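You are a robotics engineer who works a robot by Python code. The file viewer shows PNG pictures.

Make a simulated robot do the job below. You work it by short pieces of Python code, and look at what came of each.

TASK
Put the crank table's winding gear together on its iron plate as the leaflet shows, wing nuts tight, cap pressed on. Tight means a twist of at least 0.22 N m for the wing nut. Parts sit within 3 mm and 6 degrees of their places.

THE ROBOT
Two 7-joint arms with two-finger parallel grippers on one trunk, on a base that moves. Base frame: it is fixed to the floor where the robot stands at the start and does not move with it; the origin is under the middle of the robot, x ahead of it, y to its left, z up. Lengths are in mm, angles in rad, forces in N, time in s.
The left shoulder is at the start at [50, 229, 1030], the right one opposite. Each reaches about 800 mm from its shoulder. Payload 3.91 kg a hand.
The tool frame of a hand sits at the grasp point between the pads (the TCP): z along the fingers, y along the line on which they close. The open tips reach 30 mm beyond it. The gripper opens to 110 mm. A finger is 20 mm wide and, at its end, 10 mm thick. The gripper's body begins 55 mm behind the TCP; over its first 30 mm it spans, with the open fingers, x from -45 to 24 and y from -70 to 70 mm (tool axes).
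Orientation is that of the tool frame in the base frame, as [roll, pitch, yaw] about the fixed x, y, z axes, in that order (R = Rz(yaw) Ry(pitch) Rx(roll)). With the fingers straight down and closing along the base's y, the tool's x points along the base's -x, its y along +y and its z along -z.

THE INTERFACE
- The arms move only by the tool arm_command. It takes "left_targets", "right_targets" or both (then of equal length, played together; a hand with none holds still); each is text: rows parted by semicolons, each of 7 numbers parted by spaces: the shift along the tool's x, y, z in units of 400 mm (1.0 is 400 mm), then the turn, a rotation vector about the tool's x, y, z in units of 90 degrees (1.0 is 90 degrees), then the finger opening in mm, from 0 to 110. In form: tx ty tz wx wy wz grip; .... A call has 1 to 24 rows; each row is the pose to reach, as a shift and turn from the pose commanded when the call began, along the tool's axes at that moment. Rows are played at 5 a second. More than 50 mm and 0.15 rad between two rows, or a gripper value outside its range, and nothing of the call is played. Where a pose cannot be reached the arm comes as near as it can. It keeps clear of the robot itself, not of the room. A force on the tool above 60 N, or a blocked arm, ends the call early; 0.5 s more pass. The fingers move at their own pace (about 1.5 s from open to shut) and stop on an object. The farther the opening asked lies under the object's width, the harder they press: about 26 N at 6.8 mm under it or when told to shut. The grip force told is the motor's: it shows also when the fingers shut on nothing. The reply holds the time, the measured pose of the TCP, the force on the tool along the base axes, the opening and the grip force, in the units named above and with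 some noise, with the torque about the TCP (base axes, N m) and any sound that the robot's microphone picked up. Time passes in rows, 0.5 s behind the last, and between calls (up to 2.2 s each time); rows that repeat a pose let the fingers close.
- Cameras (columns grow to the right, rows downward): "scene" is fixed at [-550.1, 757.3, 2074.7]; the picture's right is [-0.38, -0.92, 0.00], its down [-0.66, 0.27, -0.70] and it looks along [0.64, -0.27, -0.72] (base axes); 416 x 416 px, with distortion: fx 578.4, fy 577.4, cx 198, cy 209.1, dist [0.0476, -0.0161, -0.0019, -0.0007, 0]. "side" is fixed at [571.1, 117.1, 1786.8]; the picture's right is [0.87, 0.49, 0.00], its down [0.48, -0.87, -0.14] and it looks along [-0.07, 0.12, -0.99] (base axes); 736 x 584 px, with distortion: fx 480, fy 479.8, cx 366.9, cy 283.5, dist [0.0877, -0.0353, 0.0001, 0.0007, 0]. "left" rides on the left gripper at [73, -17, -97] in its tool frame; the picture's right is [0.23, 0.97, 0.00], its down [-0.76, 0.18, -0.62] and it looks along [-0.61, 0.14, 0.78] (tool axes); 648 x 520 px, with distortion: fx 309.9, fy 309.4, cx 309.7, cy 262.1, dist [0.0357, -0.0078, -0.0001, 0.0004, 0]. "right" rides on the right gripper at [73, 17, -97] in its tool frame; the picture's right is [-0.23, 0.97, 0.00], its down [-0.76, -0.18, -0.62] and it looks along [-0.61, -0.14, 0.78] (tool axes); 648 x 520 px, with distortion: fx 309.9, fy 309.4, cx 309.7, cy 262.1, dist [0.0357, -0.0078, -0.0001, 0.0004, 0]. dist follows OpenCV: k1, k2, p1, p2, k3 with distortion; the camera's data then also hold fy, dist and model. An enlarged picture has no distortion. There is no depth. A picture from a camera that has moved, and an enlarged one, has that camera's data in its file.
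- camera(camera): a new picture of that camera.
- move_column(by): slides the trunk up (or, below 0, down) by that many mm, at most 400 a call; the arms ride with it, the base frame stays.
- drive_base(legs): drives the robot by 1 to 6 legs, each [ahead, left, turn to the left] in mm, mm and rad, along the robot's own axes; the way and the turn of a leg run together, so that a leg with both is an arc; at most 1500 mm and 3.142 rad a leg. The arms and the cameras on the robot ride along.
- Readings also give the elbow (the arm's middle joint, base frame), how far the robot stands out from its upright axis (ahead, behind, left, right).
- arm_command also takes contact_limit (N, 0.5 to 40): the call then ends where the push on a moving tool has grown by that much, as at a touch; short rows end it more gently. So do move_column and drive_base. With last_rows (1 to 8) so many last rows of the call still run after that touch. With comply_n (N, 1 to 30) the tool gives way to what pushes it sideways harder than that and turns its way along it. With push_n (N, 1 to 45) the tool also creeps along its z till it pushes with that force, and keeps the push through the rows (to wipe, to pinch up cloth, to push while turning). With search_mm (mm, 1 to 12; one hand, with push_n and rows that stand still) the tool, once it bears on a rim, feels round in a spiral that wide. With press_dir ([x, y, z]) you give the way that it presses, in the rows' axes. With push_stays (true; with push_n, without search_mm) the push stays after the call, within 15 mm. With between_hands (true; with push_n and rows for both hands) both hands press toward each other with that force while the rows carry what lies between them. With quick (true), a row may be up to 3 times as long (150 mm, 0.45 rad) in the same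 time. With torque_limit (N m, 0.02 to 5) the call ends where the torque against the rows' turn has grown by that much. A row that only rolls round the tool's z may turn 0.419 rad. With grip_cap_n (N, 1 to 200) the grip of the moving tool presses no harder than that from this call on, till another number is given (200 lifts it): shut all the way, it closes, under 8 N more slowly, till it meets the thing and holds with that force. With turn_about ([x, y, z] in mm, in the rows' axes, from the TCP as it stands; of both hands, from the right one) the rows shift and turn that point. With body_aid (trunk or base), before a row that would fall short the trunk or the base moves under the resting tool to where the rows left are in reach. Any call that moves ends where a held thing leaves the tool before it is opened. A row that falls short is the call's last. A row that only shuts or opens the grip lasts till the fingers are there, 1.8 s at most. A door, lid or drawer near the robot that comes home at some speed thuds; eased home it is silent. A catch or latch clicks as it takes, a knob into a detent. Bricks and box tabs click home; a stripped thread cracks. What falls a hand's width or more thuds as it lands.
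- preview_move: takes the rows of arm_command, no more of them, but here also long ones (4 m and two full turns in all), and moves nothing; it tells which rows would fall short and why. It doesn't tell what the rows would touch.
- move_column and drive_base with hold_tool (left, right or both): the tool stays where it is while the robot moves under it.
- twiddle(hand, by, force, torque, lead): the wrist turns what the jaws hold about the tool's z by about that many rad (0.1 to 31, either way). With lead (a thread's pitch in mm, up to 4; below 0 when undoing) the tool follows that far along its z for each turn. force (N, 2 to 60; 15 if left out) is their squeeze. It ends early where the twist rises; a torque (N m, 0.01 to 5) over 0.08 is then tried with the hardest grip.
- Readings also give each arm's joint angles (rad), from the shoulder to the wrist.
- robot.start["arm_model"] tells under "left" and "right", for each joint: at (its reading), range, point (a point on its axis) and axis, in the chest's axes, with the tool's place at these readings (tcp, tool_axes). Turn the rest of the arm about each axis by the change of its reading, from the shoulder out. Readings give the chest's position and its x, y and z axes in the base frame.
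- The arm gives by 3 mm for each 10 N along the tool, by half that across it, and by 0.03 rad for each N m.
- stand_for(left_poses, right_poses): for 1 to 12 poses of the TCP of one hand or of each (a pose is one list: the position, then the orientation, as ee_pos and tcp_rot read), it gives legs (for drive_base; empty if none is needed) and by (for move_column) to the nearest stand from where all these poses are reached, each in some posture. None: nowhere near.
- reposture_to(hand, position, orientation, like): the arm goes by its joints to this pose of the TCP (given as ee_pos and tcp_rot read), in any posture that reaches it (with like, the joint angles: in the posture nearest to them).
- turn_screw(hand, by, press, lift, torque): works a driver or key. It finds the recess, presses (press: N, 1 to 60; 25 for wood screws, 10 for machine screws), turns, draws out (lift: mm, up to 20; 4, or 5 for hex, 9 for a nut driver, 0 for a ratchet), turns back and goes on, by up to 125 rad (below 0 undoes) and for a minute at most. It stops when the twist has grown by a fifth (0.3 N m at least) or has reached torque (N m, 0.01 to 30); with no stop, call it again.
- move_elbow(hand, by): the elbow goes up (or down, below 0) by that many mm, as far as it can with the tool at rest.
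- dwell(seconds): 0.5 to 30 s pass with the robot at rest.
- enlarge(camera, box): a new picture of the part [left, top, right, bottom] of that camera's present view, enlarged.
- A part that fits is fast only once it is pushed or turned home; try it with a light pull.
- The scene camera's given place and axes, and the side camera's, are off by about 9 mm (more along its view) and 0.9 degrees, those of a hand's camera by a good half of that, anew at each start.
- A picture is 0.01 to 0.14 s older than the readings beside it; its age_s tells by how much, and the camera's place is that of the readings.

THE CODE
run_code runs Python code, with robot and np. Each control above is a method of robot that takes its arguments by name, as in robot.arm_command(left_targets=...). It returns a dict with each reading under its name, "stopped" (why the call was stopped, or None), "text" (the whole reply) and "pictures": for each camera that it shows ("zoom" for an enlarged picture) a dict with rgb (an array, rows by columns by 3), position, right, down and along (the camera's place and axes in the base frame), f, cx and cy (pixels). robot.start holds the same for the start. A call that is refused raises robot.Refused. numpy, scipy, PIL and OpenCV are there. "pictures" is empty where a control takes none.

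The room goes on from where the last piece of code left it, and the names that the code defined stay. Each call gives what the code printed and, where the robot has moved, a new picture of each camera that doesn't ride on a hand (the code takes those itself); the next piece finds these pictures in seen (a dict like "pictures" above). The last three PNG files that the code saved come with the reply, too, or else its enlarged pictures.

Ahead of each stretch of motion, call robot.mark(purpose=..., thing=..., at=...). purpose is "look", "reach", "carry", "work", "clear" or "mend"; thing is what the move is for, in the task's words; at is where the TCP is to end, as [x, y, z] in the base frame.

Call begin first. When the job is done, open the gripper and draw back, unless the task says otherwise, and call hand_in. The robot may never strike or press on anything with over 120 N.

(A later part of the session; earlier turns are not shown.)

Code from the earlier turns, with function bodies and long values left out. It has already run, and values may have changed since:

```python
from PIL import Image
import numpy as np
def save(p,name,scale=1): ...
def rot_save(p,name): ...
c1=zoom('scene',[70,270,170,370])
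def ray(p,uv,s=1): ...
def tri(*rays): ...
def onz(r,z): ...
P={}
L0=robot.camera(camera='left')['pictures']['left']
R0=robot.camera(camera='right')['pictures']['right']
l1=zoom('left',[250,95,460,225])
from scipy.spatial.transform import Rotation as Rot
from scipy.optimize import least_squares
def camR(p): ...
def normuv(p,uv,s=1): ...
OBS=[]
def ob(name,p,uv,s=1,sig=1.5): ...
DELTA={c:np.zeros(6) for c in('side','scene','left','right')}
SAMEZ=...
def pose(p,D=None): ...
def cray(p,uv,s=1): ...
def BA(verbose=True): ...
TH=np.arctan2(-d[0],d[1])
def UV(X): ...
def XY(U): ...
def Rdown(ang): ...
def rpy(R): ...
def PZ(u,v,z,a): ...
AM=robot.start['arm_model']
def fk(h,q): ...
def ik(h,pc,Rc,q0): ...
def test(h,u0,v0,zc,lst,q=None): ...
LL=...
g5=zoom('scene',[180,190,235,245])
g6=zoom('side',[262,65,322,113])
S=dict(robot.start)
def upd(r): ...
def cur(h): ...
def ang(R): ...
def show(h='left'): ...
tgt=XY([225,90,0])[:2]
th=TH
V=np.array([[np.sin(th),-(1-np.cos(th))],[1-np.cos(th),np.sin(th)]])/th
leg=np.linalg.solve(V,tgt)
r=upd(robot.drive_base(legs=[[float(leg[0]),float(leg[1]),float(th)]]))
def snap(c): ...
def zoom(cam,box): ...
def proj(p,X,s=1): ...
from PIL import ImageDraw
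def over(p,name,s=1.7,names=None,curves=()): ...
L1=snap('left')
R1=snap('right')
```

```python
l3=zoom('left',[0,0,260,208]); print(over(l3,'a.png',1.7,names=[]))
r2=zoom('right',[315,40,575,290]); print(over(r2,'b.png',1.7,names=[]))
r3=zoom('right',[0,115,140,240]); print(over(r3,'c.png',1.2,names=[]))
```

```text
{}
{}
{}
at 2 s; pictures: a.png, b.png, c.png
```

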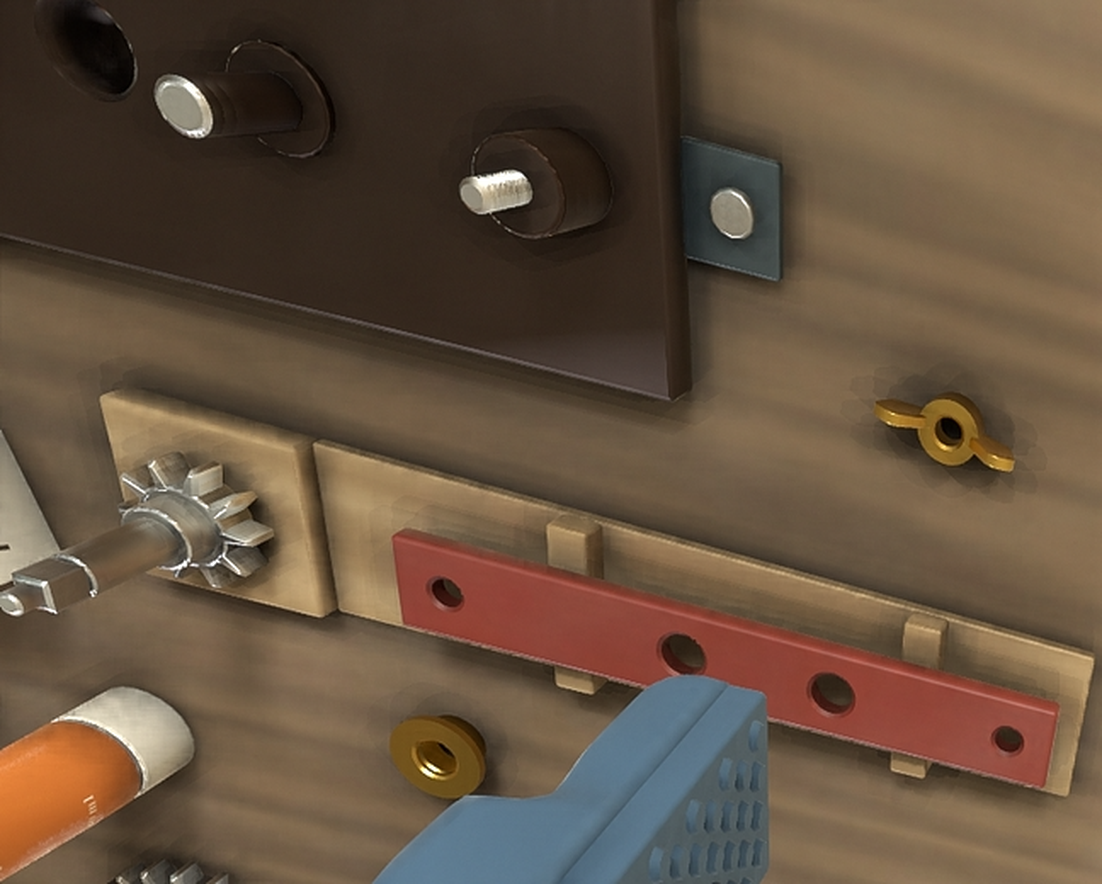

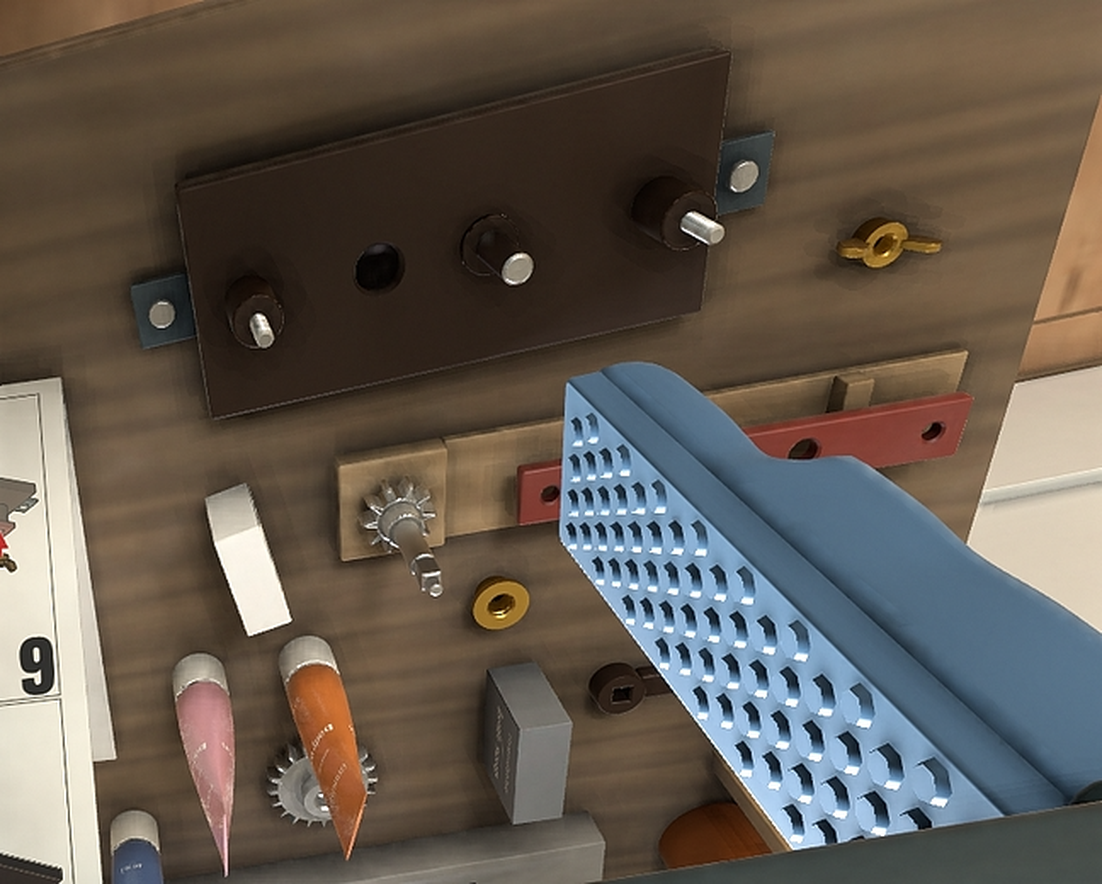

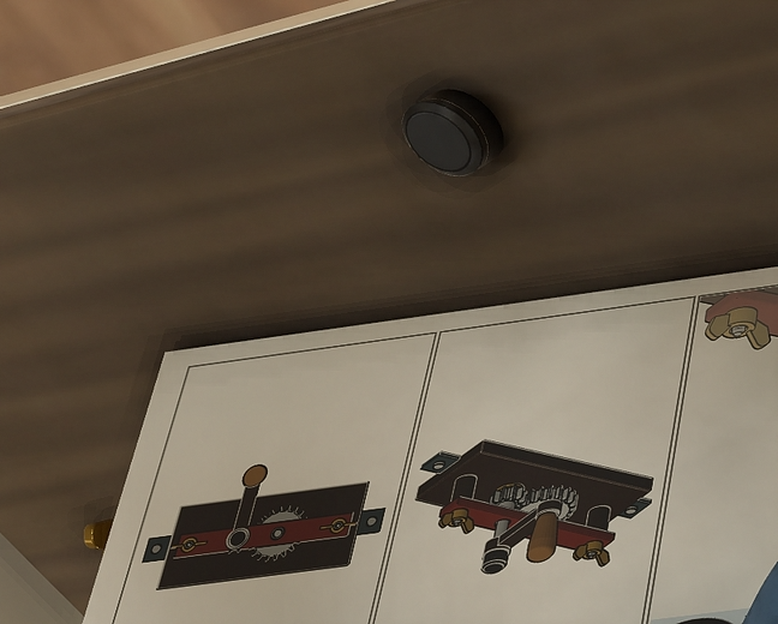

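```python
for k,uv in dict(axle_top=(183,106),studA_top=(472,194),screwA=(730,213),platecornerA2=(671,399),nutA=(946,432),br4=(445,592),br3=(682,654),br2=(832,694),br1=(1008,739),bush=(433,758),piniontop=(9,603)).items(): ob(k,l3,uv,1.7)
for k,uv in dict(axle_top=(517,268),studA_top=(715,234),studB_top=(264,339),screwA=(744,176),screwB=(161,314),hole=(379,267),platecornerA1=(729,54),platecornerA2=(699,310),platecornerB1=(177,188),platecornerB2=(214,417),nutA=(886,244),br1=(933,431),br4=(550,494),bush=(500,604),piniontop=(436,591),crankhole=(622,694),orangetop2=(348,859),pinktop2=(226,876)).items(): ob(k,r2,uv,1.7)
ob('cap',r3,(437,142),1.2); ob('leaf_br',r3,(165,352),1.2,3)
rr=robot.camera(camera='left'); print(rr.keys()); print(rr['text'][:600])
for h,p in (('left',L1),('right',R1)):
    t,R=cur(h); print(h,(R.T@(p['position']-t)).round(2).tolist(),(R.T@camR(p)).round(4).tolist())
for h,p in (('left',L0),('right',R0)):
    t=np.array(robot.start[h+'_ee_pos']);R=Rot.from_euler('xyz',robot.start[h+'_tcp_rot']).as_matrix(); print(h,(R.T@(p['position']-t)).round(2).tolist(),(R.T@camR(p)).round(4).tolist())
f1=zoom('left',[130,140,230,230]); save(f1,'a.png',1)
f2=zoom('left',[385,195,485,285]); save(f2,'b.png',1)
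f3=zoom('right',[135,190,235,280]); save(f3,'c.png',1)
```

```text
dict_keys(['stopped', 'text', 'taken', 'pictures'])
taken
left [74.21, -18.39, -95.71] [[0.2274, -0.7604, -0.6083], [0.9738, 0.1773, 0.1423], [-0.0004, -0.6248, 0.7808]]
right [74.21, 17.38, -96.71] [[-0.2275, -0.7613, -0.6071], [0.9738, -0.1781, -0.1416], [-0.0004, -0.6234, 0.7819]]
left [74.17, -17.68, -97.19] [[0.2291, -0.7607, -0.6073], [0.9734, 0.1804, 0.1413], [0.002, -0.6235, 0.7818]]
right [72.79, 18.49, -97.94] [[-0.2272, -0.761, -0.6077], [0.9739, -0.1779, -0.1413], [-0.0006, -0.6239, 0.7815]]
at 2 s; pictures: a.png, b.png, c.png
```

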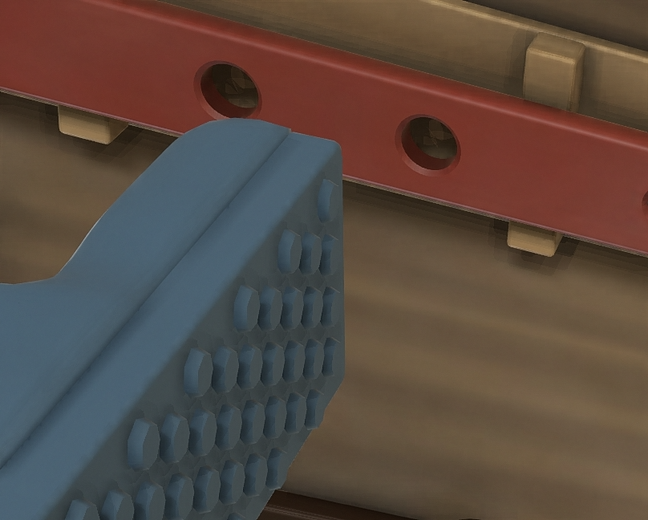

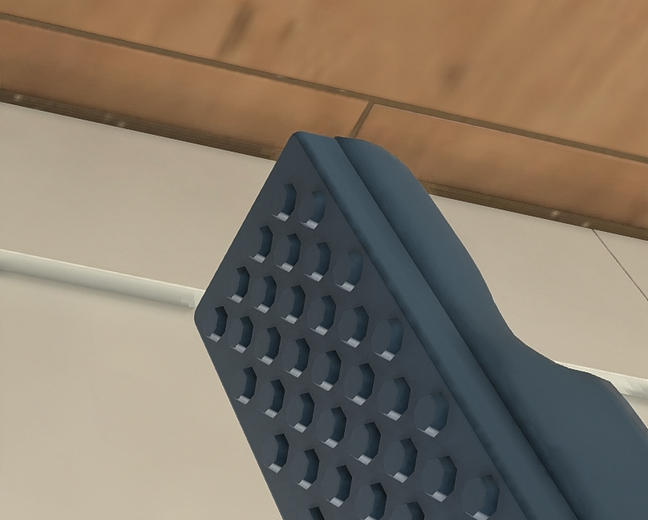

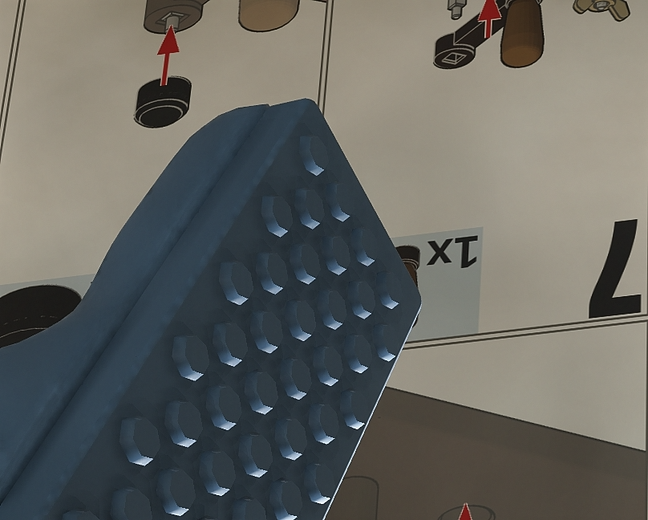

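```python
for a,b in ((L0,R0),(L1,R1)):
    Ra=camR(a); print((Ra.T@(b['position']-a['position'])).round(2).tolist(),np.degrees(Rot.from_matrix(Ra.T@camR(b)).as_rotvec()).round(3).tolist(), a['position'][2],b['position'][2])
print(L1['position'],l3['position'],f1['position'])
f4=zoom('right',[425,125,525,215]); save(f4,'a.png',1)
MOUNT={}
for h,sg in (('left',-1),('right',1)):
    c=np.array([73.4,sg*17.3,-97.]); 
    al=np.array([-0.6075,-sg*0.1415,0.7817]); al/=np.linalg.norm(al); rt=np.array([-sg*0.2272,0.9738,0]); rt-=al*(rt@al); rt/=np.linalg.norm(rt)
    MOUNT[h]=(np.array([rt,np.cross(al,rt),al]).T,c)
print(MOUNT)
```

```text
[-300.11, -70.27, -146.87] [0.051, -16.259, 20.612] 1087.6 1159.4
[-301.24, -71.14, -147.01] [0.031, -16.374, 20.5] 1087.6 1158.1
[ 264.5  647.8 1087.6] [ 264.5  647.8 1087.6] [ 264.5  647.8 1087.6]
{'left': (array([[ 0.2, -0.8, -0.6],
       [ 1. ,  0.2,  0.1],
       [ 0. , -0.6,  0.8]]), array([ 73.4, -17.3, -97. ])), 'right': (array([[-0.2, -0.8, -0.6],
       [ 1. , -0.2, -0.1],
       [-0. , -0.6,  0.8]]), array([ 73.4,  17.3, -97. ]))}
at 2 s; pictures: a.png
```

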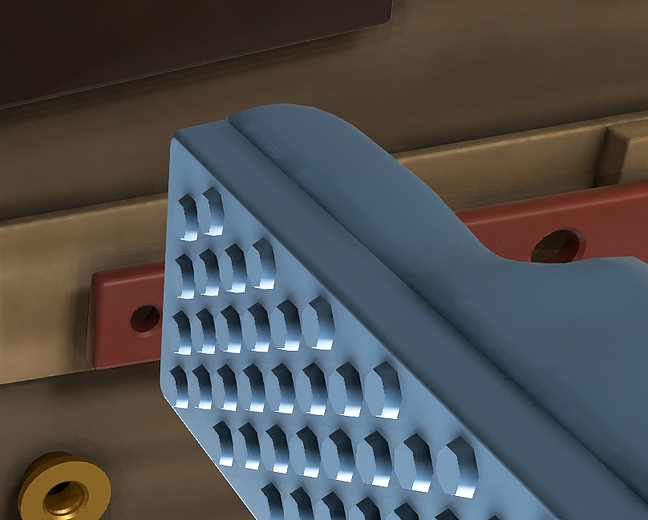

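```python
STOP={}
def skey(p): return (p['cam'],)+tuple(np.round(p['position'],1)) if p['cam'] in('left','right') else None
def pose(p):
    d=DELTA[p['cam']]+STOP.get(skey(p),0); R=camR(p)
    return R@Rot.from_rotvec(d[3:]).as_matrix(), np.array(p['position'],float)+R@d[:3]
def campose_tool(h):
    Rm,c=MOUNT[h]; d=DELTA[h]; return Rm@Rot.from_rotvec(d[3:]).as_matrix(), c+Rm@d[:3]
TOBS=[]
def tob(h,p,uv,X,s=1): TOBS.append((h,normuv(p,uv,s),np.array(X,float)))
tob('left',f1,(341,143),(10,-54.9,30)); tob('left',f1,(346,384),(-10,-54.9,30)); tob('left',f2,(296,129),(10,54.9,30)); tob('left',f2,(193,318),(-10,54.9,30))
tob('right',f3,(313,97),(10,-54.95,30)); tob('right',f3,(423,303),(-10,-54.95,30)); tob('right',f4,(172,134),(10,54.95,30)); tob('right',f4,(160,393),(-10,54.95,30))
from scipy.sparse import lil_matrix
def BA(verbose=True):
    cnt={}
    for o in OBS: cnt.setdefault(o[0],set()).add(skey(o[1]) or o[1]['cam'])
    O=[o for o in OBS if len(cnt[o[0]])>1]
    names=sorted({o[0] for o in O}); idx={n:i for i,n in enumerate(names)}; cams=list(DELTA)
    stops=sorted({skey(o[1]) for o in O if skey(o[1])}); ns=len(stops)
    X0=[]
    for n in names:
        rs=[]
        for nn,p,xy,sg in O:
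            if nn==n:
                R,o=pose(p); d=R@np.append(xy,1); rs.append((o,d/np.linalg.norm(d)))
        X0.append(tri(*rs)[0])
    Rs=np.array([camR(o[1]) for o in O]); ps=np.array([o[1]['position'] for o in O],float)
    ci=np.array([cams.index(o[1]['cam']) for o in O]); pi=np.array([idx[o[0]] for o in O]); xy=np.array([o[2] for o in O]); sg=np.array([o[3] for o in O])
    si=np.array([stops.index(skey(o[1])) if skey(o[1]) else ns for o in O])
    pri=np.array([[5,5,8,.009,.009,.009]]*2+[[3,3,4,.005,.005,.005]]*2); spri=np.array([.5,.5,.5,.001,.001,.001])
    n0=24+6*ns
    def f(x):
        D=x[:24].reshape(4,6); SD=np.vstack([x[24:n0].reshape(-1,6),np.zeros(6)]); X=x[n0:].reshape(-1,3); DD=D[ci]+SD[si]
        q=np.einsum('nji,nj->ni',Rs,X[pi]-ps)-DD[:,:3]
        q=np.einsum('nji,nj->ni',Rot.from_rotvec(DD[:,3:]).as_matrix(),q)
        r=[((q[:,:2]/q[:,2:]-xy)/sg[:,None]).ravel(),(D/pri).ravel(),(SD/spri).ravel()]
        for g in SAMEZ:
            z=np.array([X[idx[n],2] for n in g if n in idx]); r.append((z-z.mean())/0.2)
        for h,xy_,Xt in TOBS:
            Rm,c=MOUNT[h]; d=D[cams.index(h)]; q=Rot.from_rotvec(d[3:]).as_matrix().T@(Rm.T@(Xt-c)-d[:3]); r.append((q[:2]/q[2]-xy_)/0.003)
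        return np.concatenate(r)
    x0=np.concatenate([np.concatenate([DELTA[c] for c in cams])]+[STOP.get(s,np.zeros(6)) for s in stops]+[np.ravel(X0)])
    sol=least_squares(f,x0,x_scale='jac',loss='soft_l1',f_scale=2,max_nfev=30)
    for i,c in enumerate(cams): DELTA[c]=sol.x[6*i:6*i+6]
    for i,s in enumerate(stops): STOP[s]=sol.x[24+6*i:30+6*i]
    for n in names: P[n]=sol.x[n0:].reshape(-1,3)[idx[n]]
    ra=f(sol.x); r=ra[:2*len(O)].reshape(-1,2)
    if verbose:
        for c in cams: print(c,DELTA[c][:3],np.degrees(DELTA[c][3:]).round(2).tolist())
        print('rms',np.sqrt((r**2).mean()).round(2),'tool',ra[-2*len(TOBS):])
        for o,rr in zip(O,r):
            if np.abs(rr).max()>2.5: print('  out',o[0],o[1]['cam'],rr)
def pp(*ks):
    for k in (ks or sorted({o[0] for o in OBS})): print(' ',k,UV(P[k]).round(2).tolist())
BA(); pp()
from scipy.spatial.transform import Slerp
def rows_text(h,poses,p0=None,R0=None):
    if p0 is None: p0,R0=cur(h)
    out=[]
    for p,R,g in poses:
        t=R0.T@(p-p0)/400; w=Rot.from_matrix(R0.T@R).as_rotvec()/(np.pi/2)
        out.append(' '.join('%.5f'%x for x in list(t)+list(w))+' %.1f'%g)
    return '; '.join(out)
print(robot.preview_move(left_targets=rows_text('left',[(XY([700,300,880]),Rdown(-np.pi/2),45),(XY([718,280,752]),Rdown(-np.pi/2),45),(XY([804,195,860]),Rdown(0),45)]))['text'])
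```

```text
side [2.1 3.7 1. ] [-0.41, -0.32, -0.1]
scene [ -0.9  -0.9 -10.4] [1.35, 0.44, -0.17]
left [-1.2  2.1  4.7] [-0.18, 0.64, 0.23]
right [-1.9  5.4 13.3] [-0.26, 0.2, 0.1]
rms 0.51 tool [ 0.3 -0.5  0.   0.3  0.1 -0.3 -0.6  0.8 -0.2 -0.3  0.9  0.9 -0.3 -1.  -0.3  0.9]
  out platecornerB1 right [3.6 0.9]
  axle_top [575.18, 271.69, 754.45]
  bathsoap1 [771.67, 298.31, 755.88]
  bathsoap2 [826.89, 296.67, 755.91]
  br1 [680.01, 438.48, 729.98]
  br2 [677.88, 390.97, 730.01]
  br3 [676.1, 352.43, 730.04]
  br4 [673.46, 294.12, 730.02]
  bush [728.51, 278.33, 719.4]
  cap [516.3, -180.78, 719.15]
  crankhole [791.5, 335.05, 717.91]
  facesoap [698.21, 184.05, 748.17]
  hole [575.34, 233.41, 719.81]
  knobtop [793.01, 399.14, 758.66]
  leaf_br [554.01, -307.13, 712.41]
  leaf_tl [740.33, 97.35, 971.38]
  leaf_tr [704.26, -320.41, 971.37]
  nutA [609.2, 413.9, 716.2]
  nutB [613.43, -372.83, 716.19]
  orangetop1 [728.4, 196.68, 828.87]
  orangetop2 [760.96, 187.67, 828.85]
  piniontop [670.99, 234.15, 789.13]
  pinktop1 [726.16, 143.93, 828.09]
  pinktop2 [760.17, 139.52, 828.32]
  platecornerA1 [533.83, 348.83, 719.74]
  platecornerA2 [616.51, 349.03, 719.73]
  platecornerB1 [533.95, 166.37, 719.73]
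  platecornerB2 [616.84, 166.51, 719.72]
  screwA [575.1, 361.91, 713.06]
  screwB [575.46, 153.39, 713.1]
  studA_top [575.05, 329.69, 765.82]
  studB_top [575.24, 185.68, 765.88]
  wheel [816.19, 193.4, 728.61]
left hand would fall short: row 2, 3 (row 2: joint 1, 2 at its end (1 is at the shoulder); short by 48.0 mm and 0.0 rad; another posture of the arm reaches the last pose; with body_aid the robot looks for a place from which the rows are in reach)
at 2 s; pictures: scene, side
```

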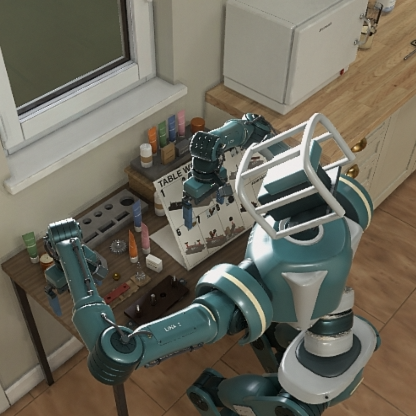

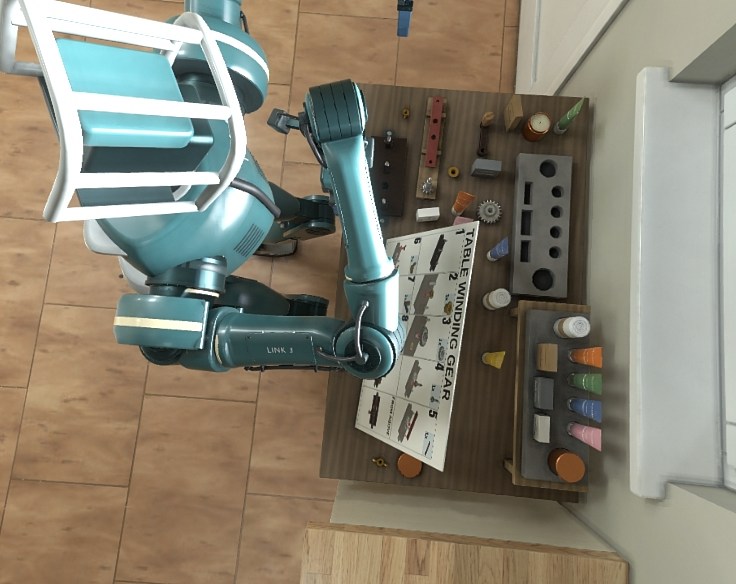

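```python
def chest(): return np.array(S['chest position']), np.array(S['chest axes']).T
def ikw(h,p,R,q0):
    c,A=chest(); return ik(h,A.T@(p-c),A.T@R,np.array(q0))
def fkw(h,q):
    c,A=chest(); p,R,pts=fk(h,q); return A@p+c,A@R,pts@A.T+c
pt=XY([722,295,870]); Rt=Rdown(-np.pi/2)
q1,e=ikw('left',pt,Rt,[1.65,0.8,-1.4,1.7,1.6,-1.6,-0.6]); print(q1.round(2).tolist(),e)
q0=np.array(S['left_joint angles'])
ok=True
for t in np.linspace(0,1,9):
    p,R,pts=fkw('left',q0+(q1-q0)*t); print(UV(p),UV(R[:,2]).round(2).tolist(),UV(pts[3])); ok&=p[2]>860
if ok:
    r=upd(robot.reposture_to(hand='left',position=[float(x) for x in pt],orientation=[float(x) for x in rpy(Rt)],like=[float(x) for x in q1])); show('left')
    L2=snap('left'); print(over(L2,'a.png',1.7))
```

```text
[1.58, 0.73, -1.49, 1.62, 1.58, -1.66, -0.69] 0.0012384471734071814
[584.  497.9 990.8] [0.0, -0.0, -1.0] [ 304.7  604.8 1148.8]
[578.4 528.4 962.3] [0.03, -0.11, -0.99] [ 285.1  620.8 1104.2]
[583.1 534.2 925.3] [0.04, -0.22, -0.98] [ 285.1  628.6 1056.6]
[599.7 516.2 889.2] [0.03, -0.31, -0.95] [ 304.2  627.9 1013.5]
[625.  478.8 862. ] [-0.01, -0.36, -0.93] [339.4 619.  981.7]
[653.1 429.4 847.4] [-0.05, -0.37, -0.93] [385.3 602.2 966.5]
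[679.3 376.8 845.3] [-0.07, -0.31, -0.95] [434.8 578.2 970.6]
[701.7 329.6 853.3] [-0.06, -0.18, -0.98] [480.8 548.2 994.1]
[722. 295. 870.] [-0.0, 0.0, -1.0] [ 516.7  513.1 1034.2]
at 2 s; pictures: none, as the robot has not moved
```

```python
r=upd(robot.reposture_to(hand='left',position=[float(x) for x in pt],orientation=[float(x) for x in rpy(Rt)],like=[float(x) for x in q1])); show('left')
L2=snap('left'); print(over(L2,'a.png',1.7))
```

```text
left t 6.5 uvz [723.39, 295.23, 870.7] a -89.94 lean(deg u,v) [-0.15, -0.4] open 109.8 grip 0.0 F [-0.3, 0.6, 0.5] M [-0.005, 0.013, 0.0] q [1.541, 0.73, -1.44, 1.611, 1.559, -1.682, -0.695] stop None
{'axle_top': (122, 214), 'bathsoap1': (647, 270), 'bathsoap2': (771, 303), 'br3': (431, 24), 'br4': (408, 202), 'bush': (529, 261), 'cap': (188, 689), 'crankhole': (709, 160), 'facesoap': (431, 443), 'hole': (186, 278), 'leaf_br': (246, 742), 'nutB': (303, 774), 'orangetop1': (483, 559), 'orangetop2': (556, 583), 'piniontop': (363, 399), 'pinktop1': (458, 629), 'pinktop2': (528, 643), 'platecornerB1': (122, 380), 'platecornerB2': (288, 409), 'screwB': (216, 407), 'studA_top': (47, 15), 'studB_top': (153, 417), 'wheel': (643, 445)}
at 6 s; pictures: scene, side, a.png
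```

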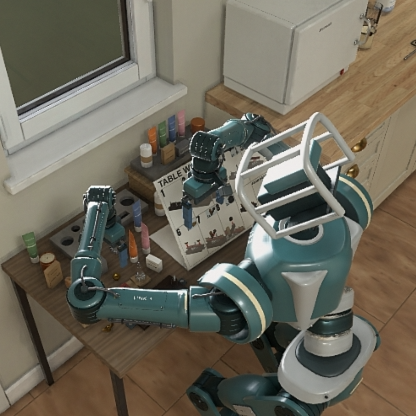

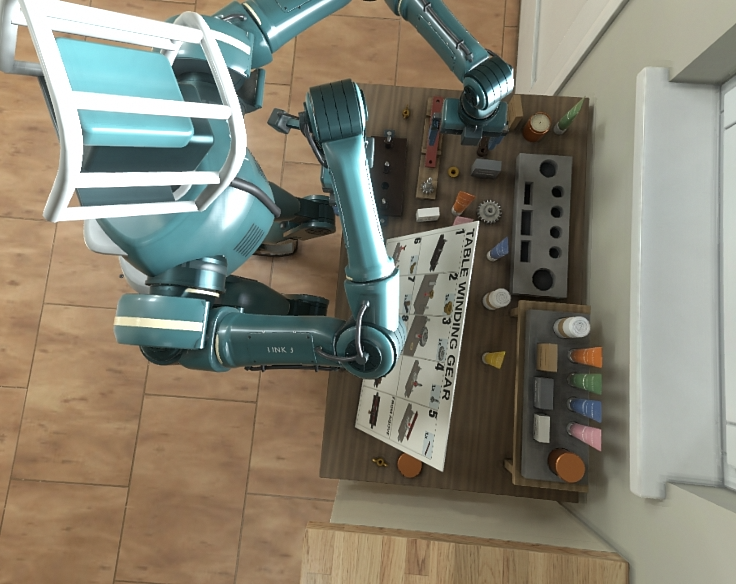

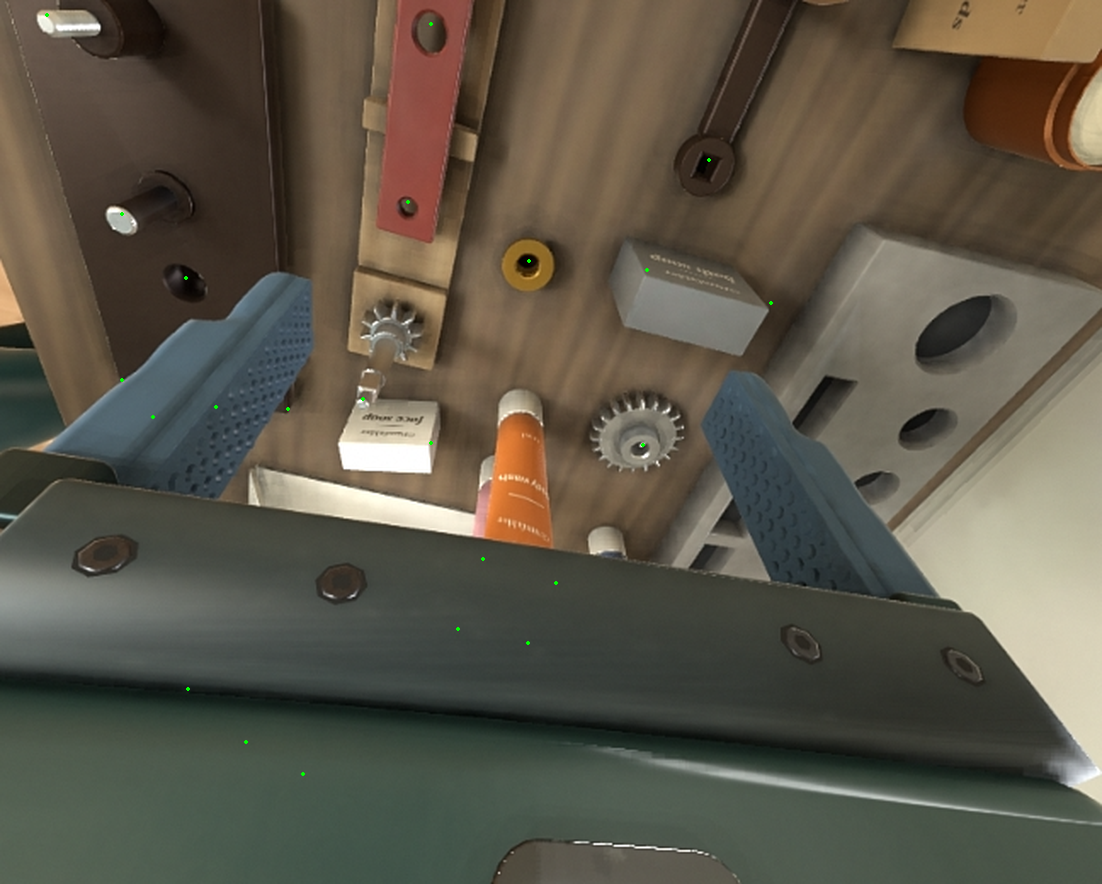

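```python
l4=zoom('left',[0,0,280,225]); over(l4,'a.png',1.7,names=[])
l5=zoom('left',[195,130,345,260]); over(l5,'b.png',1.7,names=[])
l6=zoom('left',[320,60,480,290]); over(l6,'c.png',1.7,names=[])
```

```text
at 6 s; pictures: a.png, b.png, c.png
```

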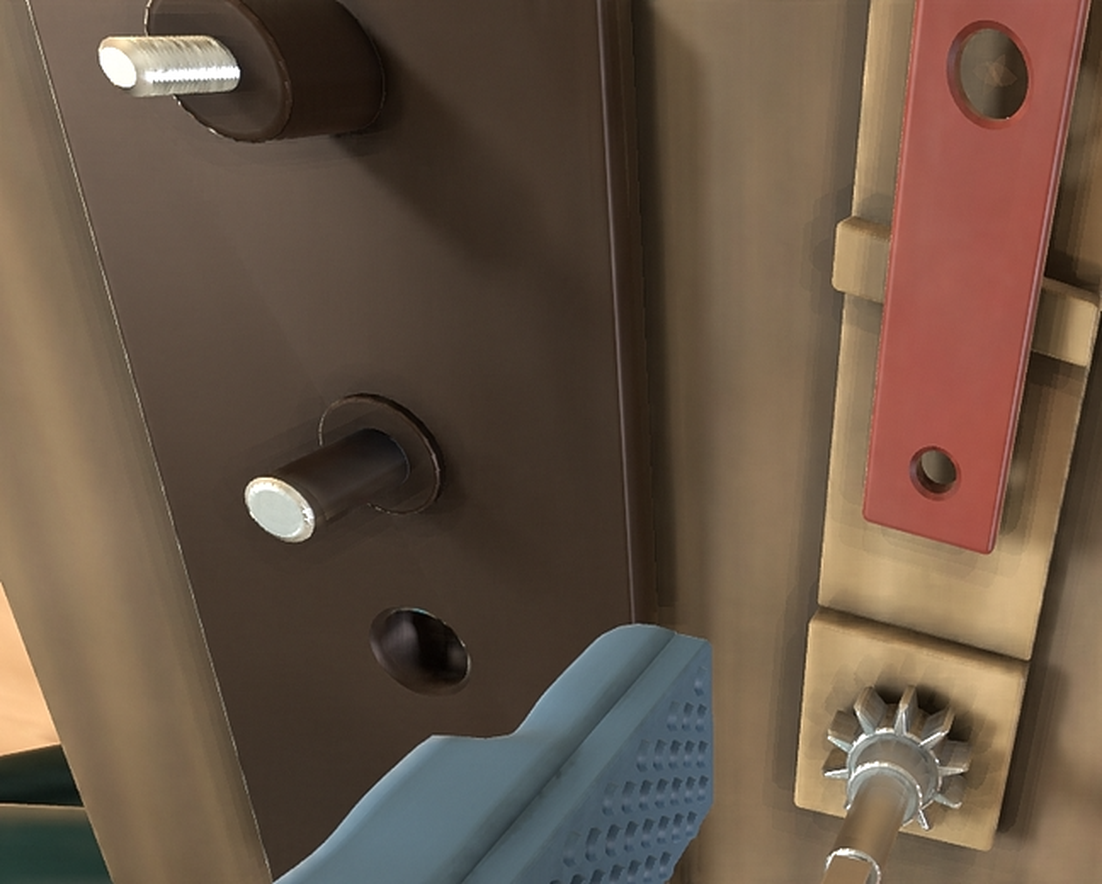

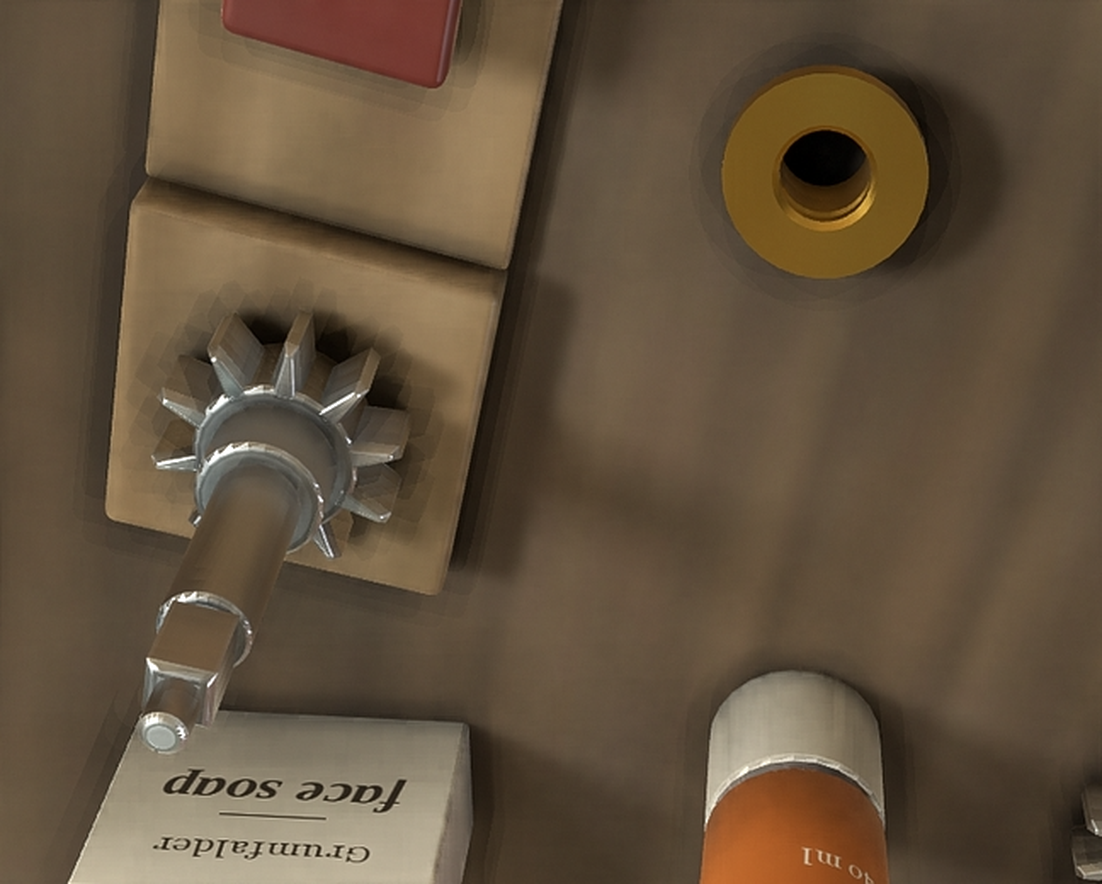

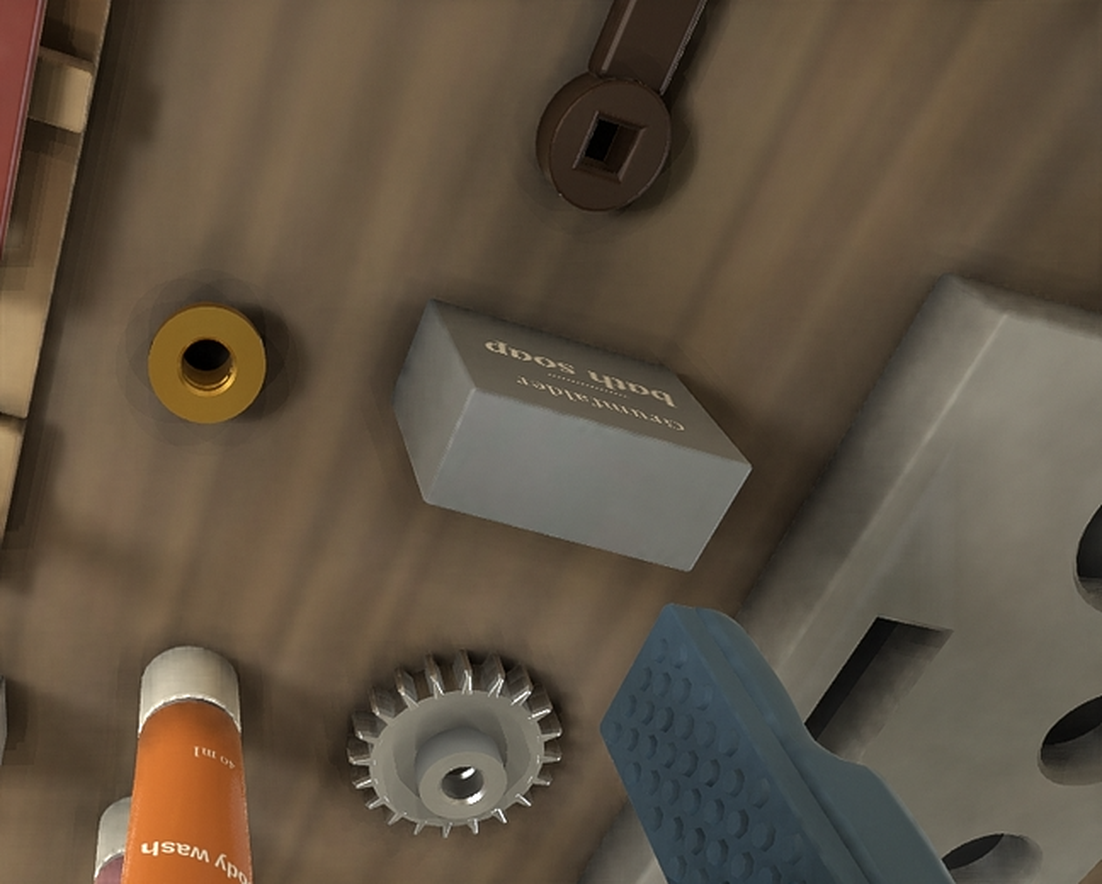

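```python
for k,uv in dict(axle_top=(275,511),studA_top=(116,67),hole=(420,650),br3=(987,74),br4=(934,471)).items(): ob(k,l4,uv,1.7)
for k,uv in dict(bush=(826,178),piniontop=(160,736)).items(): ob(k,l5,uv,1.7,2)
for k,uv in dict(crankhole=(611,146),wheel=(463,785),bathsoap1=(475,390),bathsoap2=(751,466)).items(): ob(k,l6,uv,1.7,2)
BA(); pp()
def circ(C,r,z=None,n=60):
    t=np.linspace(0,2*np.pi,n); return np.c_[C[0]+r*np.cos(t),C[1]+r*np.sin(t),np.full(n,C[2] if z is None else z)]
def rz(p,uv,s,C):
    # a point on a silhouette/edge: height where the ray passes nearest to the vertical axis through C, and its distance
    o,d=cray(p,uv,s); t=-((o[:2]-C[:2])@d[:2])/(d[:2]@d[:2]); X=o+t*d; return round(X[2],1),round(float(np.linalg.norm(X[:2]-C[:2])),2)
def zat(p,uv,s,C,r,near=True):
    o,d=cray(p,uv,s); a=d[:2]@d[:2]; b=(o[:2]-C[:2])@d[:2]; c=((o[:2]-C[:2])**2).sum()-r*r; t=(-b+(-1 if near else 1)*np.sqrt(max(b*b-a*c,0)))/a; return round((o+t*d)[2],2)
print('bush R',rz(l5,(722,178),1.7,P['bush']),rz(l5,(929,178),1.7,P['bush']),'bore',rz(l5,(781,170),1.7,P['bush']),rz(l5,(870,170),1.7,P['bush']))
print('bush body',rz(c1,(437,92),2.4,P['bush']),rz(c1,(488,92),2.4,P['bush']))
print('hole',rz(l4,(402,608),1.7,P['hole']),rz(l4,(440,694),1.7,P['hole']))
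print('axle',rz(l4,(320,451),1.7,P['axle_top']),rz(l4,(352,517),1.7,P['axle_top']),'boss',rz(l4,(352,396),1.7,P['axle_top']),rz(l4,(410,512),1.7,P['axle_top']))
print('stud',rz(l4,(170,36),1.7,P['studA_top']),rz(l4,(170,95),1.7,P['studA_top']),'post',rz(l4,(255,141),1.7,P['studA_top']))
print('pinion shaft',rz(l5,(188,545),1.7,P['piniontop']),rz(l5,(275,580),1.7,P['piniontop']))
print('wheel hub',rz(l6,(417,780),1.7,P['wheel']),rz(l6,(507,783),1.7,P['wheel']))
```

```text
side [1.9 3.4 2. ] [-0.42, -0.34, -0.01]
scene [-1.6 -1.2 -7.9] [1.35, 0.49, -0.1]
left [-1.1  2.   4.6] [-0.19, 0.57, 0.25]
right [-1.9  5.5 13.1] [-0.26, 0.15, 0.16]
rms 0.52 tool [ 0.6 -0.1  0.4  0.6  0.2 -0.2 -0.5  0.9  0.  -0.2  1.1  0.9 -0.5 -1.1 -0.4  0.8]
  out platecornerB1 right [3.7 0.9]
  axle_top [574.85, 271.07, 755.76]
  bathsoap1 [771.33, 297.31, 756.85]
  bathsoap2 [826.09, 295.54, 757.01]
  br1 [679.82, 437.39, 730.94]
  br2 [677.63, 389.96, 730.97]
  br3 [675.78, 351.3, 731.01]
  br4 [673.16, 293.39, 730.96]
  bush [728.25, 277.54, 720.18]
  cap [515.52, -180.41, 720.27]
  crankhole [791.02, 333.91, 719.02]
  facesoap [697.6, 183.4, 749.25]
  hole [574.93, 232.91, 721.02]
  knobtop [792.55, 397.91, 759.65]
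  leaf_br [552.94, -306.57, 713.57]
  leaf_tl [739.6, 96.84, 972.05]
  leaf_tr [702.98, -320.0, 972.04]
  nutA [609.08, 412.92, 717.28]
  nutB [612.14, -372.26, 717.27]
  orangetop1 [727.77, 195.96, 829.79]
  orangetop2 [760.24, 186.94, 829.74]
  piniontop [670.6, 233.43, 790.08]
  pinktop1 [725.45, 143.32, 829.02]
  pinktop2 [759.39, 138.89, 829.21]
  platecornerA1 [533.77, 348.07, 720.92]
  platecornerA2 [616.26, 348.17, 720.91]
  platecornerB1 [533.65, 166.04, 720.91]
  platecornerB2 [616.35, 166.04, 720.91]
  screwA [574.96, 361.07, 714.18]
  screwB [575.06, 153.01, 714.23]
  studA_top [574.84, 328.93, 766.89]
  studB_top [574.89, 185.26, 766.93]
  wheel [815.06, 192.49, 729.97]
bush R (np.float64(723.4), 11.86) (np.float64(725.2), 11.89) bore (np.float64(717.9), 5.12) (np.float64(718.7), 5.25)
bush body (np.float64(706.6), 8.56) (np.float64(702.7), 6.51)
hole (np.float64(715.6), 7.54) (np.float64(727.4), 7.82)
axle (np.float64(736.8), 4.39) (np.float64(741.6), 5.77) boss (np.float64(719.7), 9.5) (np.float64(727.7), 9.46)
stud (np.float64(754.1), 2.92) (np.float64(759.3), 3.08) post (np.float64(746.4), 8.79)
pinion shaft (np.float64(756.7), 4.91) (np.float64(756.3), 5.02)
wheel hub (np.float64(724.1), 11.23) (np.float64(733.9), 10.03)
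at 6 s; pictures: none, as the robot has not moved
```

```python
def zoomat(cam,X,half=54,ref=None):
    ref=ref or snap(cam); u,v=proj(ref,X); H,W=ref['rgb'].shape[:2]; hv=half*H/W
    u=np.clip(u,half,W-half); v=np.clip(v,hv,H-hv)
    return zoom(cam,[u-half,v-hv,u+half,v+hv])
b1=zoomat('left',P['bush'],30,L2); over(b1,'a.png',1.5,names=[],curves=[circ(P['bush'],11.9),circ(P['bush'],11.9,P['bush'][2]-2.5)])
def crop(p,X,half,s,name,curves=()):
    over(p,name,s,names=[],curves=curves); u,v=proj(p,X,s); Image.open(name).crop((int(u-half),int(v-half),int(u+half),int(v+half))).save(name)
crop(c1,P['bush'],300,9,'b.png',[circ(P['bush'],11.9),circ(P['bush'],7.5,709.5)])
print('flange lower edge',zat(l5,(826,66),1.7,P['bush'],11.9),'upper',zat(l5,(826,79),1.7,P['bush'],11.9))
print('plate bottom',zat(l3,(690,390),1.7,P['platecornerA2'],0),zat(l1,(929,167),1.7,P['platecornerA1'],0),zat(c1,(738,604),2.4,P['platecornerA1'],0))
print('post top',zat(l4,(290,85),1.7,P['studA_top'],9),'post foot',zat(l4,(384,85),1.7,P['studA_top'],9),'stud foot',zat(l4,(240,72),1.7,P['studA_top'],3))
print('boss top',zat(l4,(409,455),1.7,P['axle_top'],5))
print('soap foot',zat(l6,(433,298),1.7,P['bathsoap1'],0))
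w1=zoomat('left',P['wheel'],40,L2); over(w1,'c.png',1.6,names=[])
```

```text
flange lower edge 717.6 upper 722.08
plate bottom 708.23 709.47 708.2
post top 746.25 post foot 720.95 stud foot 746.85
boss top 722.94
soap foot 707.66
at 6 s; pictures: a.png, b.png, c.png
```

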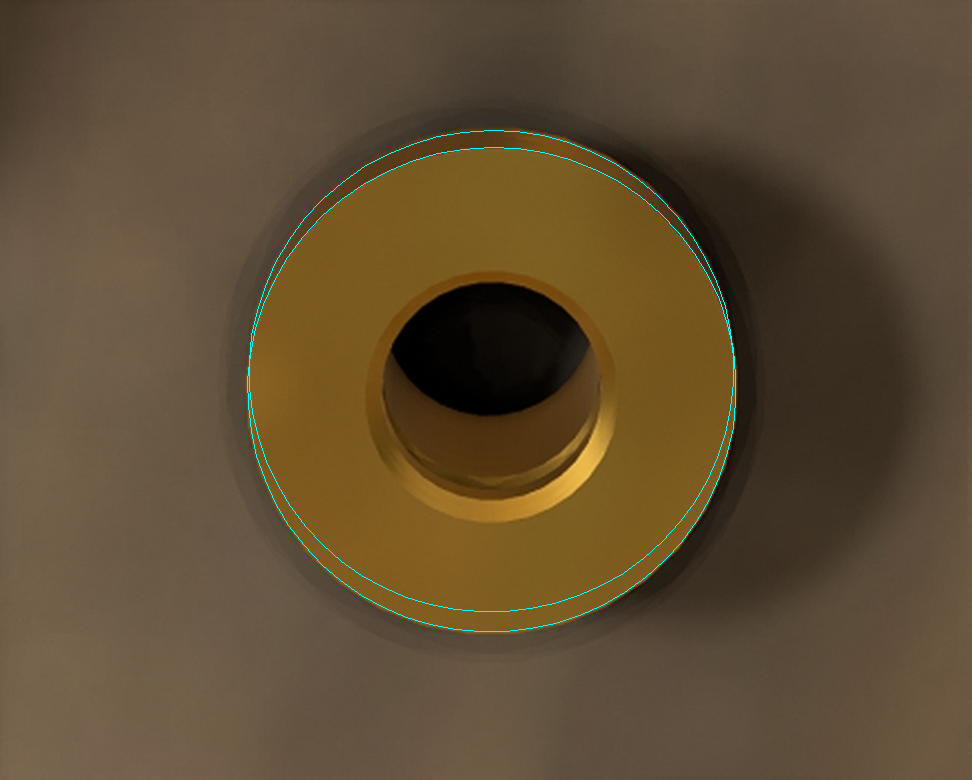

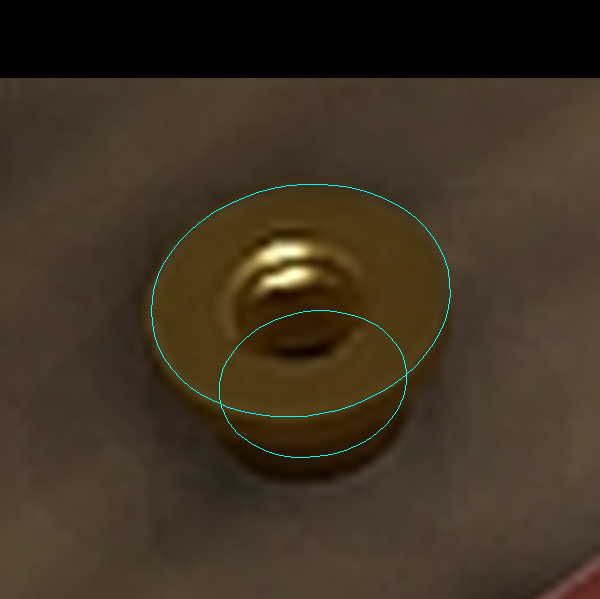

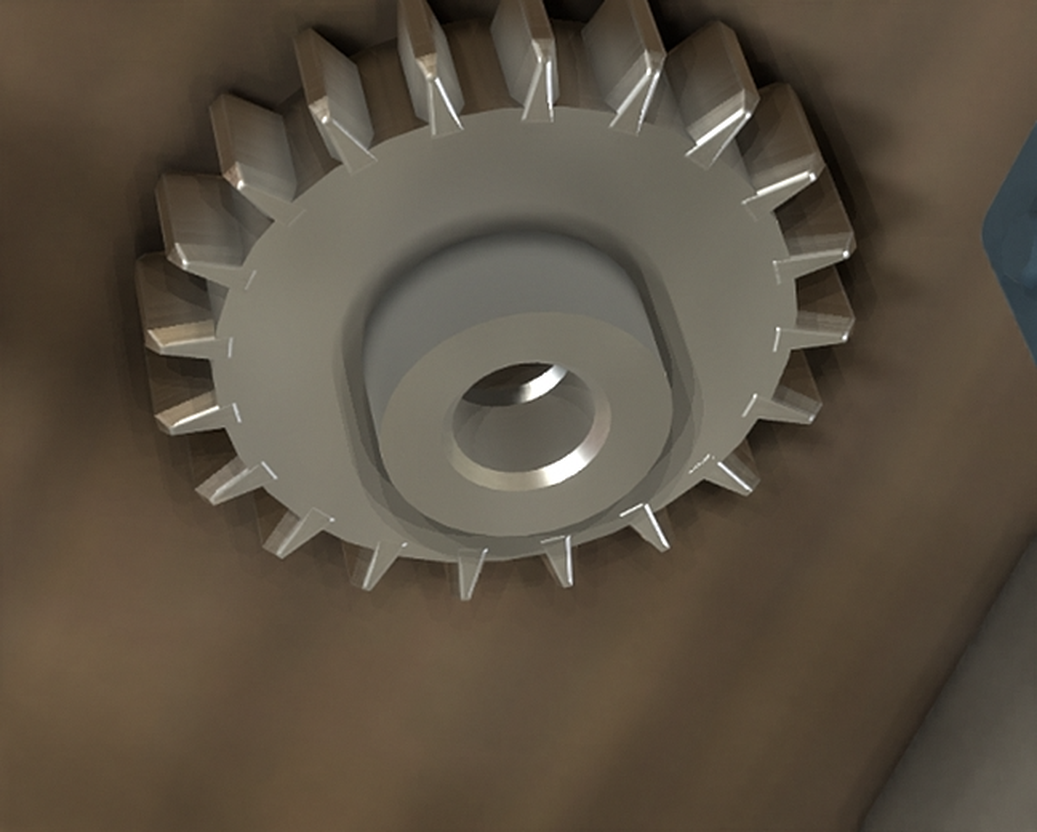

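```python
def toolpt(h,p,uv,s,z):
    Rc,c=campose_tool(h); d=Rc@np.append(normuv(p,uv,s),1); return c+d*(z-c[2])/d[2]
print('housing corners',toolpt('left',L1,(55,453),1.6,-55),toolpt('left',L1,(914,574),1.6,-55))
def plan(h,wps,n=None,step=38,astep=0.12,rad=30,ease=0.35,p0=None,R0=None,g0=None):
    """wps: list of (p,R,g); rounded corners, eased ends; returns a list of poses"""
    if p0 is None: p0,R0=cur(h)
    if g0 is None: g0=GR[h]
    W=[(p0,R0,g0)]+list(wps); dense=[]
    for (a,Ra,ga),(b,Rb,gb) in zip(W[:-1],W[1:]):
        w=Rot.from_matrix(Rb@Ra.T).as_rotvec(); m=max(2,int(max(np.linalg.norm(b-a),np.linalg.norm(w)*astep**-1*step)/0.5))
        for t in np.arange(m)/m: dense.append(np.r_[a+(b-a)*t,Rot.from_matrix(Rot.from_rotvec(w*t).as_matrix()@Ra).as_quat(),ga+(gb-ga)*t])
    dense.append(np.r_[W[-1][0],Rot.from_matrix(W[-1][1]).as_quat(),W[-1][2]]); D=np.array(dense)
    for i in range(1,len(D)):
        if D[i,3:7]@D[i-1,3:7]<0: D[i,3:7]*=-1
    k=min(int(rad/0.5),len(D)//2-1)
    if k>0 and len(W)>2:
        E=np.vstack([2*D[0]-D[k:0:-1],D,2*D[-1]-D[-2:-k-2:-1]]); ker=np.ones(2*k+1)/(2*k+1)
        D=np.array([np.convolve(E[:,j],ker,'valid') for j in range(8)]).T
    RR=Rot.from_quat(D[:,3:7])
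    c=np.maximum(np.linalg.norm(np.diff(D[:,:3],axis=0),axis=1)/step,(RR[1:]*RR[:-1].inv()).magnitude()/astep)+1e-9; s=np.r_[0,np.cumsum(c)]
    if n is None: n=max(2,int(np.ceil(s[-1]+1.0)))
    v=np.ones(n); v[0]=0.55; v[-1]=ease+0.1
    if n>5: v[-2]=0.8
    t=np.cumsum(v)/v.sum()*s[-1]; out=[]
    for ti in t:
        row=np.array([np.interp(ti,s,D[:,j]) for j in range(8)]); out.append((row[:3],Rot.from_quat(row[3:7]).as_matrix(),float(np.clip(row[7],0,110))))
    return out
GR={'left':110.,'right':110.}
def play(left=None,right=None,**kw):
    a={}
    if left: a['left_targets']=rows_text('left',left)
    if right: a['right_targets']=rows_text('right',right)
    r=upd(robot.arm_command(**a,**kw))
    for h,x in(('left',left),('right',right)):
        if x: GR[h]=x[-1][2]; show(h)
    extra=[l for l in r['text'].split('\n') if not l.startswith(('left_','right_','clock','trunk','robot x','stands','chest'))]
    if extra: print(extra)
    return r
def W(u,v,z,a,g): return (XY([u,v,z]),Rdown(np.radians(a)),g)
b=UV(P['bush'])
rp_=plan('right',[W(520,-100,1010,0,80),W(500,-330,930,0,40)]); n=len(rp_); print(n)
lp_=plan('left',[W(b[0],b[1],790,-90,42),W(b[0],b[1],772,-90,42)],n=n,rad=15)
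pv=robot.preview_move(left_targets=rows_text('left',lp_),right_targets=rows_text('right',rp_)); print(pv['text'])
```

```text
housing corners [ 23.3 -53.7 -55. ] [ 24.4  51.4 -55. ]
14
every row is in reach
at 6 s; pictures: scene, side
```

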